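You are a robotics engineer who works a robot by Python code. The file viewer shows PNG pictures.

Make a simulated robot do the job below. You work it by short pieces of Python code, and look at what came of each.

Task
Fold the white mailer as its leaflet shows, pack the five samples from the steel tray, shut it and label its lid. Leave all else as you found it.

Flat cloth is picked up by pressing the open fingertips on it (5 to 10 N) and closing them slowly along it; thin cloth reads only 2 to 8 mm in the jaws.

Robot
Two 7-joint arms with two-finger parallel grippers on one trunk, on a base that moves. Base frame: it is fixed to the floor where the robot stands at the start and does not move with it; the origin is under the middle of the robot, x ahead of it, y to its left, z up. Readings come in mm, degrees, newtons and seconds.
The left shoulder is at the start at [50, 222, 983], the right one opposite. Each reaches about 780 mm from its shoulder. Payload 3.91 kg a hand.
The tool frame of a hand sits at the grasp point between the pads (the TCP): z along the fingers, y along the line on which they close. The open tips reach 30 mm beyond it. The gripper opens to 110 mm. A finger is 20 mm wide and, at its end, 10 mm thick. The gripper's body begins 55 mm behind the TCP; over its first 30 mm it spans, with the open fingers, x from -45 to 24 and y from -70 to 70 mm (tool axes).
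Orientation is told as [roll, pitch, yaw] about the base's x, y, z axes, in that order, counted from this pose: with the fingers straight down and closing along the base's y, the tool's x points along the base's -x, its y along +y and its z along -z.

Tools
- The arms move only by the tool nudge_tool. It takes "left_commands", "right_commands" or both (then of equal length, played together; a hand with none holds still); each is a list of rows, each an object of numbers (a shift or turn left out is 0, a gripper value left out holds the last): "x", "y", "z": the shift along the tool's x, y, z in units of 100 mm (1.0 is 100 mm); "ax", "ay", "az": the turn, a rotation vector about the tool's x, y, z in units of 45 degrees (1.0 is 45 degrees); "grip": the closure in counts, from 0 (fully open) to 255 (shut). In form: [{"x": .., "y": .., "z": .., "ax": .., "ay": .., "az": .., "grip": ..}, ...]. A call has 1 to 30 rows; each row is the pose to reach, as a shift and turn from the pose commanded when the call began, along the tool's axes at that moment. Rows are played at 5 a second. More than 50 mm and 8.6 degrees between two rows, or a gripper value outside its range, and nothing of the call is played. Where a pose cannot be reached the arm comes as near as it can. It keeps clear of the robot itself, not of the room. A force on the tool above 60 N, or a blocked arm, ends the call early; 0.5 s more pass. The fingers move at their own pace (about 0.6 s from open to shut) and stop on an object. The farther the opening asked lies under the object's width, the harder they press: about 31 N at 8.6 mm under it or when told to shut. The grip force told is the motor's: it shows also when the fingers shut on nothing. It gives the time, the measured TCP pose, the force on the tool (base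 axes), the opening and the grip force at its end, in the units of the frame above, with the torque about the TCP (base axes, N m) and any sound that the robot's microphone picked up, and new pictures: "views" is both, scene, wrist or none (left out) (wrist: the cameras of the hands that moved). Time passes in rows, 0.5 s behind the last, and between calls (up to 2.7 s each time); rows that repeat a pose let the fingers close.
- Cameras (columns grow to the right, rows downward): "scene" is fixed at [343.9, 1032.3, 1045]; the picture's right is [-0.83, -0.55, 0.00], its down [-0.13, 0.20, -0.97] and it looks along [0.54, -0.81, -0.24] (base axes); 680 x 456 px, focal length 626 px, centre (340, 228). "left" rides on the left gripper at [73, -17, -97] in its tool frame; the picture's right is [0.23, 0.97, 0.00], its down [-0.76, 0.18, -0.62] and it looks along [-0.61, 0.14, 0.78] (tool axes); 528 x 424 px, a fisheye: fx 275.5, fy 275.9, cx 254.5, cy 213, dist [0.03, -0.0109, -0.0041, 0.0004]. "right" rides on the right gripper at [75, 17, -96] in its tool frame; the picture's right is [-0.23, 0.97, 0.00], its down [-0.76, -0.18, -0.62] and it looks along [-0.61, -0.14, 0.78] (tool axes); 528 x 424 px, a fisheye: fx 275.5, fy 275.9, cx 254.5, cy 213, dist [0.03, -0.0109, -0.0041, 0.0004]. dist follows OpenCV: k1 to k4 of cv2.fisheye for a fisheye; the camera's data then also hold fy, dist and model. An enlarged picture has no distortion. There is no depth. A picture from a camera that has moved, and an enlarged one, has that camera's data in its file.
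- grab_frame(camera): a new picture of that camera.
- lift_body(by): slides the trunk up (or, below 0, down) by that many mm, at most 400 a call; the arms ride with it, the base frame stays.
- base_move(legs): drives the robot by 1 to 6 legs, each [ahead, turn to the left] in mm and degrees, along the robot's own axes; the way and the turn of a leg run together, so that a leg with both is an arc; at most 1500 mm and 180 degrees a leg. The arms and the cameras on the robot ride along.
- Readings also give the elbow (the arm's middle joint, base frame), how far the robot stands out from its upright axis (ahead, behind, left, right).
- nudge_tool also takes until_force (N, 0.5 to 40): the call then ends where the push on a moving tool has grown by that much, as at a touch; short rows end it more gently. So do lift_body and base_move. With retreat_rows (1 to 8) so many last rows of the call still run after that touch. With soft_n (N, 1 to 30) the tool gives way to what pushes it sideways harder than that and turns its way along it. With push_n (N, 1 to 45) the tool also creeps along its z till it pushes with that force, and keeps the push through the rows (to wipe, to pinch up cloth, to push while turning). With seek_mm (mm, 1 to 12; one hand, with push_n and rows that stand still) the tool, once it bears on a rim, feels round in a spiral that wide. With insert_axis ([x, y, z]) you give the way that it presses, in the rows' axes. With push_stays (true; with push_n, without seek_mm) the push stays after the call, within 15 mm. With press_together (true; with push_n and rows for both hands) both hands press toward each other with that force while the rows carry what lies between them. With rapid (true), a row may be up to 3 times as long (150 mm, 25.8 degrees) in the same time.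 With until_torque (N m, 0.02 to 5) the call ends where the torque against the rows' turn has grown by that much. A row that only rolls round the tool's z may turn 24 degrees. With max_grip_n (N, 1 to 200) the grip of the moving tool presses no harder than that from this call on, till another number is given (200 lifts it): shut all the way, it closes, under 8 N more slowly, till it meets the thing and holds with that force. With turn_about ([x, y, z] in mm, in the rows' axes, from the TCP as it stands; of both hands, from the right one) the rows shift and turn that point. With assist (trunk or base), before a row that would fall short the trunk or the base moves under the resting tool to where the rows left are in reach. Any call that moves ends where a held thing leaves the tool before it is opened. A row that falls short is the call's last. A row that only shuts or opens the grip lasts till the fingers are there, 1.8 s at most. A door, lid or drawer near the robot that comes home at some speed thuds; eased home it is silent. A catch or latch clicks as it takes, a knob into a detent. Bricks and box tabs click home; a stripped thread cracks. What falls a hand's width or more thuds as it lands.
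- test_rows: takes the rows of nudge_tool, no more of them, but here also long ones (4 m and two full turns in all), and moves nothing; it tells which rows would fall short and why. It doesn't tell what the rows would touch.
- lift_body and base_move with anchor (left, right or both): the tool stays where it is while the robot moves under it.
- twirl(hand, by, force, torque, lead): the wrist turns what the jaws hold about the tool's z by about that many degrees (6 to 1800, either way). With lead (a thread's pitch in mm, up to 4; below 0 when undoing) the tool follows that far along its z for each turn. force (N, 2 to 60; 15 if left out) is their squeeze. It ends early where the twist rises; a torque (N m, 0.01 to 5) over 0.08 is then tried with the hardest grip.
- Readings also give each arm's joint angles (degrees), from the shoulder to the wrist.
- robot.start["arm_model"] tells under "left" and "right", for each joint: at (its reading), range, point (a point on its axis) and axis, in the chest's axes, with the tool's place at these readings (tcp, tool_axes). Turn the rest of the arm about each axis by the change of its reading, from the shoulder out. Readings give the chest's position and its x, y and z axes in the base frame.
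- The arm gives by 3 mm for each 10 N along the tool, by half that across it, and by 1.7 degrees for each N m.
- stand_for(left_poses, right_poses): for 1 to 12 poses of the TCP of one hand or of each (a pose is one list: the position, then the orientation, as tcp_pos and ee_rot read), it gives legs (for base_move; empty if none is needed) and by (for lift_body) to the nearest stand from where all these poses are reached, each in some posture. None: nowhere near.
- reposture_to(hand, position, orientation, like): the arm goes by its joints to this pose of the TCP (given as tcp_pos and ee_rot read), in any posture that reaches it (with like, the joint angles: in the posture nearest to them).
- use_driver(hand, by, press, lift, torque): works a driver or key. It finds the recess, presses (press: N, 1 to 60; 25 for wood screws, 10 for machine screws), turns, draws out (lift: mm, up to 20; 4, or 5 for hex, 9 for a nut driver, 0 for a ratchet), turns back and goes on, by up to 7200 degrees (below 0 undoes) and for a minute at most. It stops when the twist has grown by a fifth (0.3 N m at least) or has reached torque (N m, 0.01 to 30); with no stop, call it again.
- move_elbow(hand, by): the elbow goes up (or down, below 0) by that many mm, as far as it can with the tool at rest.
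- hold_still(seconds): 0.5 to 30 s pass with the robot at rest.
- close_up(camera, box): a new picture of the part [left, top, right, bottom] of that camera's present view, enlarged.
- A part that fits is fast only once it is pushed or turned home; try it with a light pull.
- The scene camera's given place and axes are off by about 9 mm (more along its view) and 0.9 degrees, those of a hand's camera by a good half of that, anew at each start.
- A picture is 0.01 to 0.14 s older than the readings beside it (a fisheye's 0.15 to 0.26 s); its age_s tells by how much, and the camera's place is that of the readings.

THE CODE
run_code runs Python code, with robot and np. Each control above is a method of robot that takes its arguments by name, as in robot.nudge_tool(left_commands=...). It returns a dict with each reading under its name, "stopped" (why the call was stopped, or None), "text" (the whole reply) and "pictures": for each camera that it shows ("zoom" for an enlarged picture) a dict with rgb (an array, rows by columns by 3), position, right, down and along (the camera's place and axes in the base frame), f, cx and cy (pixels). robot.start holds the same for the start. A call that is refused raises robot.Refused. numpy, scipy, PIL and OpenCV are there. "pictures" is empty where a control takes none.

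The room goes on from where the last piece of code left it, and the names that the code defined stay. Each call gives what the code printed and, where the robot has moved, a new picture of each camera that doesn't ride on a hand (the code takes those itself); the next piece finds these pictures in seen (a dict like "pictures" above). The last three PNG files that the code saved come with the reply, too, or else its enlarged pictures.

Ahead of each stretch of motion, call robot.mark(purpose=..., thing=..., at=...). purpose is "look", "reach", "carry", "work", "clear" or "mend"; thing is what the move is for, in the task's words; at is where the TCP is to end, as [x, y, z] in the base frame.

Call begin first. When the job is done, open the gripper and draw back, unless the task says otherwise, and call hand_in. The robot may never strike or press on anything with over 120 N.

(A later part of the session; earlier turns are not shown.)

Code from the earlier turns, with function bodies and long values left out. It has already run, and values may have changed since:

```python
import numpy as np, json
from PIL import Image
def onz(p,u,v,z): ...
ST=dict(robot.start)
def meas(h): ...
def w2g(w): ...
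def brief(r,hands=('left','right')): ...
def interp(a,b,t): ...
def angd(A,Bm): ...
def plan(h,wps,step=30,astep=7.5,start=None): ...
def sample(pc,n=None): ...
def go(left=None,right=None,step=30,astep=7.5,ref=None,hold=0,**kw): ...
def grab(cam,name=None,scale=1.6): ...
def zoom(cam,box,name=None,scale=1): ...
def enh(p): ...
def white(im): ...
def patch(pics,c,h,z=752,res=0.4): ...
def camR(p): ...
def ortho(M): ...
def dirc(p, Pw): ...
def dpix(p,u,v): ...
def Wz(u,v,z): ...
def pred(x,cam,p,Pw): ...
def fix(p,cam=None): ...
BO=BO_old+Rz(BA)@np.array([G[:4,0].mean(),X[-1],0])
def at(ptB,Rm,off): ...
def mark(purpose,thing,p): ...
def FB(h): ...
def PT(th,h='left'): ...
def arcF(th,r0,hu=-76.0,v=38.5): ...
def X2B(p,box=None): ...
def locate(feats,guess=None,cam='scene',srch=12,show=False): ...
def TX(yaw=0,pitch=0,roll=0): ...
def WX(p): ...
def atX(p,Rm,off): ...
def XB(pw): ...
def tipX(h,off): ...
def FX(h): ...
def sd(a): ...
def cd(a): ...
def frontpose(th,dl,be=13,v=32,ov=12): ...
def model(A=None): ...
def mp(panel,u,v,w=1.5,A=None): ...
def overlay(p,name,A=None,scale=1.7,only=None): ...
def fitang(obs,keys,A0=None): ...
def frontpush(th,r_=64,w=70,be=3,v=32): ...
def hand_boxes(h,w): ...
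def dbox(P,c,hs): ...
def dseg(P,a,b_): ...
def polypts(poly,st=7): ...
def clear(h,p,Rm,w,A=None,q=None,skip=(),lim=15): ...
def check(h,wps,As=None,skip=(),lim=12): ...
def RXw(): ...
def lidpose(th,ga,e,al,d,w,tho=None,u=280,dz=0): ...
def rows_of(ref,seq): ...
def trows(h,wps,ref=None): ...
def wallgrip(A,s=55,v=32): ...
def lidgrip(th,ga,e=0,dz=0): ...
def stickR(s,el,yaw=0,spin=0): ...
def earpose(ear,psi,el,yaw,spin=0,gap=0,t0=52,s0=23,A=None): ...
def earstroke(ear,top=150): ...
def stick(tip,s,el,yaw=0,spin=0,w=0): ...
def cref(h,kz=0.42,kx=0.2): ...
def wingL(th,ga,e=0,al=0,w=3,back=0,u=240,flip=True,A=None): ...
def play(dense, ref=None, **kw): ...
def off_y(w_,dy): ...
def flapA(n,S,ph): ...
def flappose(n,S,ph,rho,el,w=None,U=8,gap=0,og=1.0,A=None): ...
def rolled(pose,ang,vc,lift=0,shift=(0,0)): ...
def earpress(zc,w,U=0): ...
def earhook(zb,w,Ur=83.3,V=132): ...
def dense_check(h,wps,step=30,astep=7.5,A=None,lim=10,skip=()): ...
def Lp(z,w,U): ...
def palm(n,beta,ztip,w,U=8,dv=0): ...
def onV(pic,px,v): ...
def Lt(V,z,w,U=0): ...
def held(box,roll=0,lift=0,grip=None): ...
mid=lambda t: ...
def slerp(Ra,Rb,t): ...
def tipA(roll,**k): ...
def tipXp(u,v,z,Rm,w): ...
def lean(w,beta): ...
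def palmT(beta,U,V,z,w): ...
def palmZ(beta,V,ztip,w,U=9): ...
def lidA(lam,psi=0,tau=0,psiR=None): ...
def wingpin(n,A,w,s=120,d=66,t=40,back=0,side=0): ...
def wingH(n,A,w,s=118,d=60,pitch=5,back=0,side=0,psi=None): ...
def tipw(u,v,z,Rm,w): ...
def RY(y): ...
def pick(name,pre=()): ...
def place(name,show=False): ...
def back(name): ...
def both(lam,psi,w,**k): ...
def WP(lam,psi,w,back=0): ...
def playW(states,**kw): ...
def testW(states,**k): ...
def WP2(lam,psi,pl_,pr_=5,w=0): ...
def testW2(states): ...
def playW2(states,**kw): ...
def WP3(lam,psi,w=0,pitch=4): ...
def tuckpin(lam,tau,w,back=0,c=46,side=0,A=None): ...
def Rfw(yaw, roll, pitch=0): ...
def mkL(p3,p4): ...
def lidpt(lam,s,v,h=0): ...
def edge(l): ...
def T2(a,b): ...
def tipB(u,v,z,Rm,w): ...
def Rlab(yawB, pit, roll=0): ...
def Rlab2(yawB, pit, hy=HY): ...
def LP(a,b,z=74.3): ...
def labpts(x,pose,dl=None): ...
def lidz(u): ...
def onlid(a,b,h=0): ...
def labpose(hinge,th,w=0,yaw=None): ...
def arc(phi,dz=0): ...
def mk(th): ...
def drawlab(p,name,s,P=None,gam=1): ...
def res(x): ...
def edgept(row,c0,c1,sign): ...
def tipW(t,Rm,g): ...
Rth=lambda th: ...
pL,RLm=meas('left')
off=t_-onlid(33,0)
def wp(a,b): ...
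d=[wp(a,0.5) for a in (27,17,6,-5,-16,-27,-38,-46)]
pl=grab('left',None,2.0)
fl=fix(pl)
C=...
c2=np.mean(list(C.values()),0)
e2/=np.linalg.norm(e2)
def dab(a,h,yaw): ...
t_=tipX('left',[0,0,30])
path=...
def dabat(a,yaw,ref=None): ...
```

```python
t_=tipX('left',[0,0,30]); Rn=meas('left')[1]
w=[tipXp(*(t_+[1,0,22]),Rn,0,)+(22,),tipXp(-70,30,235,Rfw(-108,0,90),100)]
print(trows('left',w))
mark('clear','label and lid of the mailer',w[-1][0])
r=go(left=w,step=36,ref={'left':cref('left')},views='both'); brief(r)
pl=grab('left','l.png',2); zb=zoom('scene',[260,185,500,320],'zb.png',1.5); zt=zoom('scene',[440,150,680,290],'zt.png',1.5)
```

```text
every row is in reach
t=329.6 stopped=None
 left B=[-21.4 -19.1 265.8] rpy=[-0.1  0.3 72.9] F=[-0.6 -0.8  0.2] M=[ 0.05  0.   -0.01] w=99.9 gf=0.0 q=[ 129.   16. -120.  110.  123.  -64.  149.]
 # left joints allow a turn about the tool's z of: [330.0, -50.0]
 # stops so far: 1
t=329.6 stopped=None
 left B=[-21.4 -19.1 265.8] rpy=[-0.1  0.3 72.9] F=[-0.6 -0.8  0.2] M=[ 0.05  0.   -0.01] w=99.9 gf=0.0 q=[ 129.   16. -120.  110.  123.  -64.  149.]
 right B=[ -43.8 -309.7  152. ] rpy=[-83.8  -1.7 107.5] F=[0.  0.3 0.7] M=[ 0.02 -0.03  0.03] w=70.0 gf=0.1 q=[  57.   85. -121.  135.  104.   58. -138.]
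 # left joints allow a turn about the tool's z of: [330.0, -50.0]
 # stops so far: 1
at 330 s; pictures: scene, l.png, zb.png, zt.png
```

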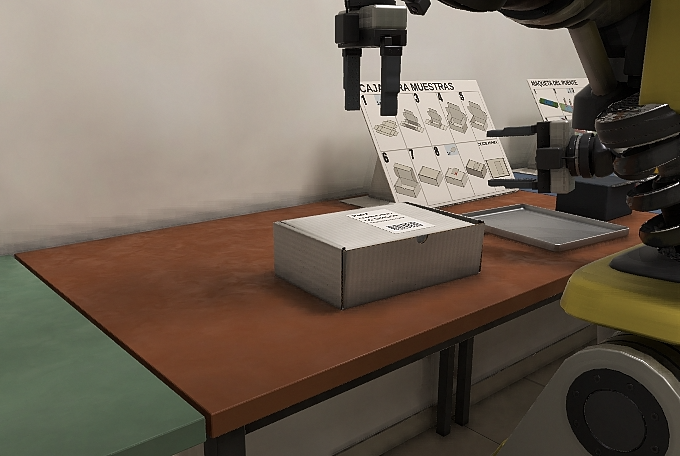

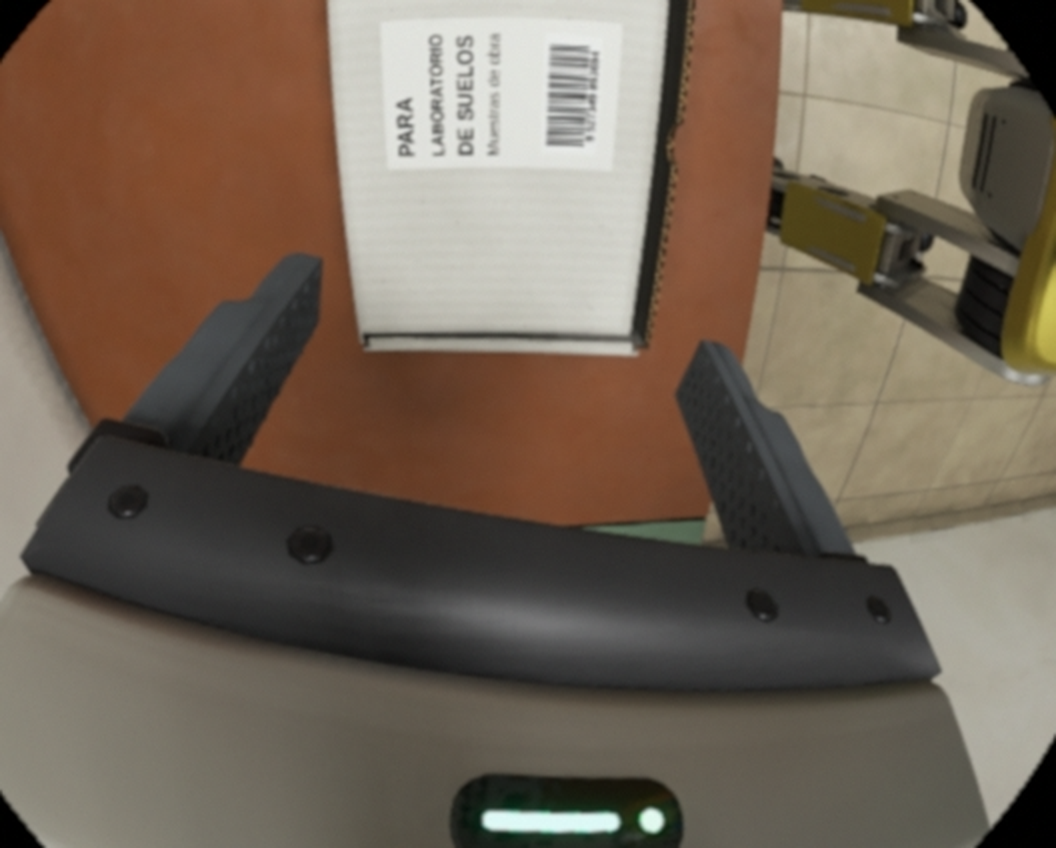

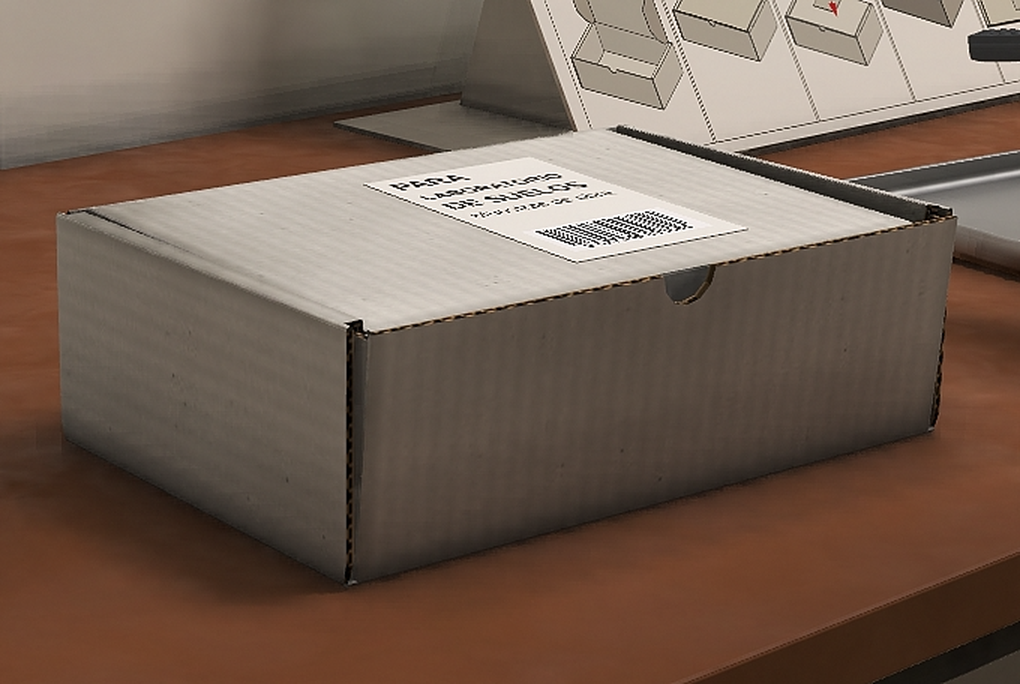

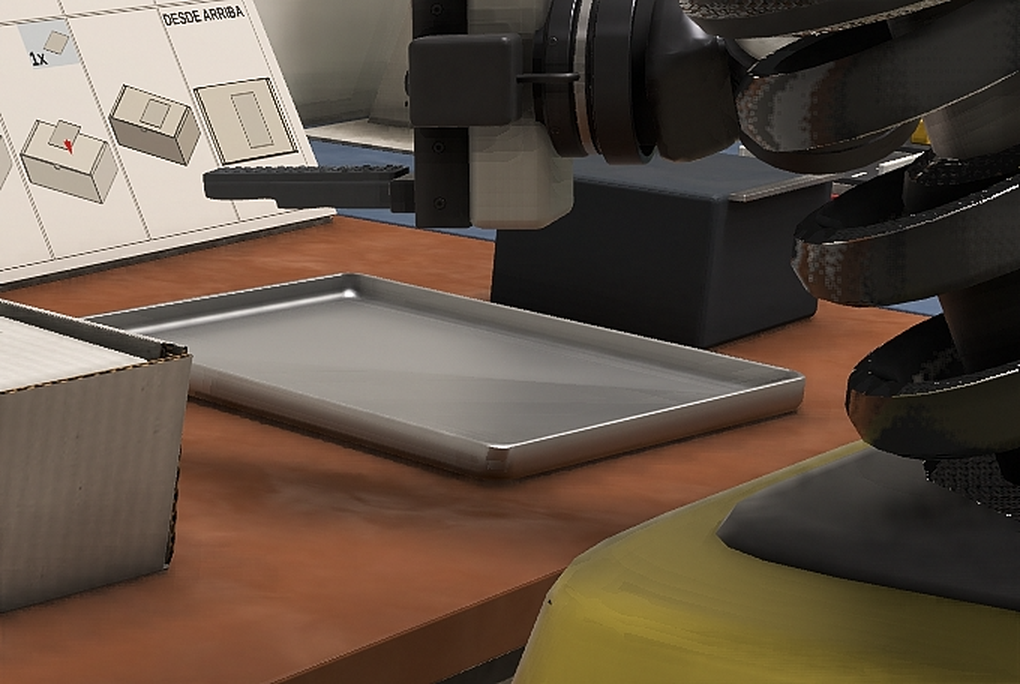

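```python
fl=fix(pl)
Q={k:XB(onz(fl,px[0]/2,px[1]/2,BO[2]+z))[:2] for k,px,z in (('ER',(381,22),80.9),('EL',(388,169),80.9),('FR',(622,24),78.9),('FL',(612,170),78.9),('lBL',(364,333),81.2),('lFL',(632,334),78.3))}
e=(Q['lBL']-Q['lFL']); Ln=np.linalg.norm(e); e/=Ln; n=np.array([-e[1],e[0]]); mid=(Q['lBL']+Q['lFL'])/2
c=(Q['ER']+Q['EL']+Q['FR']+Q['FL'])/4; el=Q['ER']+Q['EL']-Q['FR']-Q['FL']
print('lid length',Ln,'label centre along',(c-mid)@e+1.6,'across',(c-mid)@n+116,'turn',np.degrees(np.arctan2(el@n,el@e)))
now=robot.grab_frame(camera='scene')['pictures']['scene']['rgb']
Image.fromarray(np.vstack([robot.start['pictures']['scene']['rgb'],now])).resize((1020,1368),Image.LANCZOS).save('cmp.png')
```

```text
lid length 158.61688309160112 label centre along 0.7828296927131465 across -18.044322244044594 turn -0.04257301591562454
at 330 s; pictures: cmp.png
```

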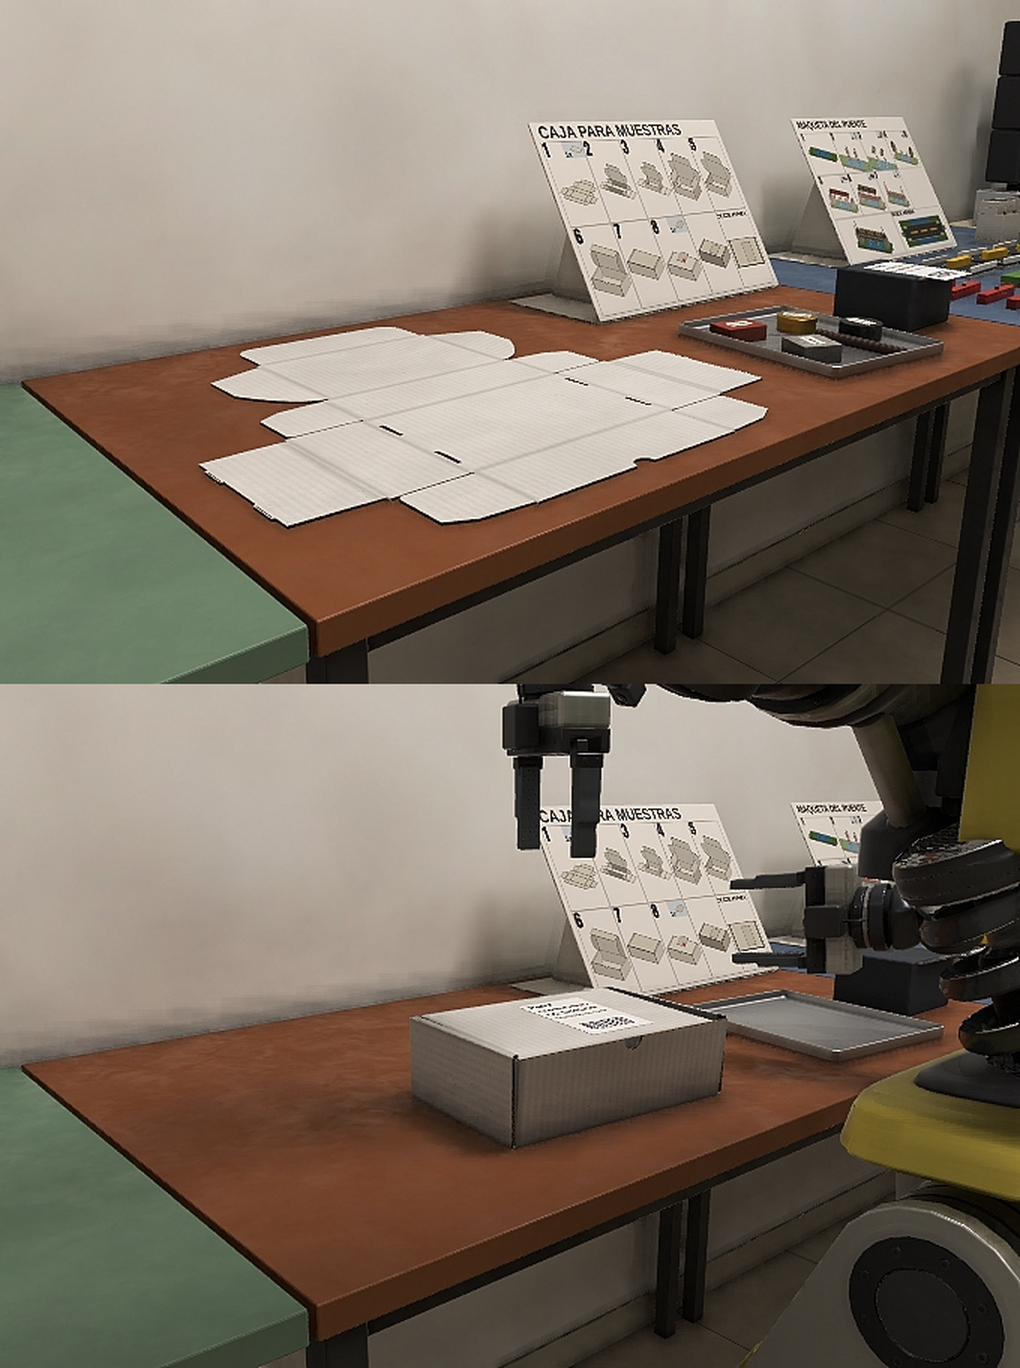

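Request:
hand_in()

```text
Handed in.
```

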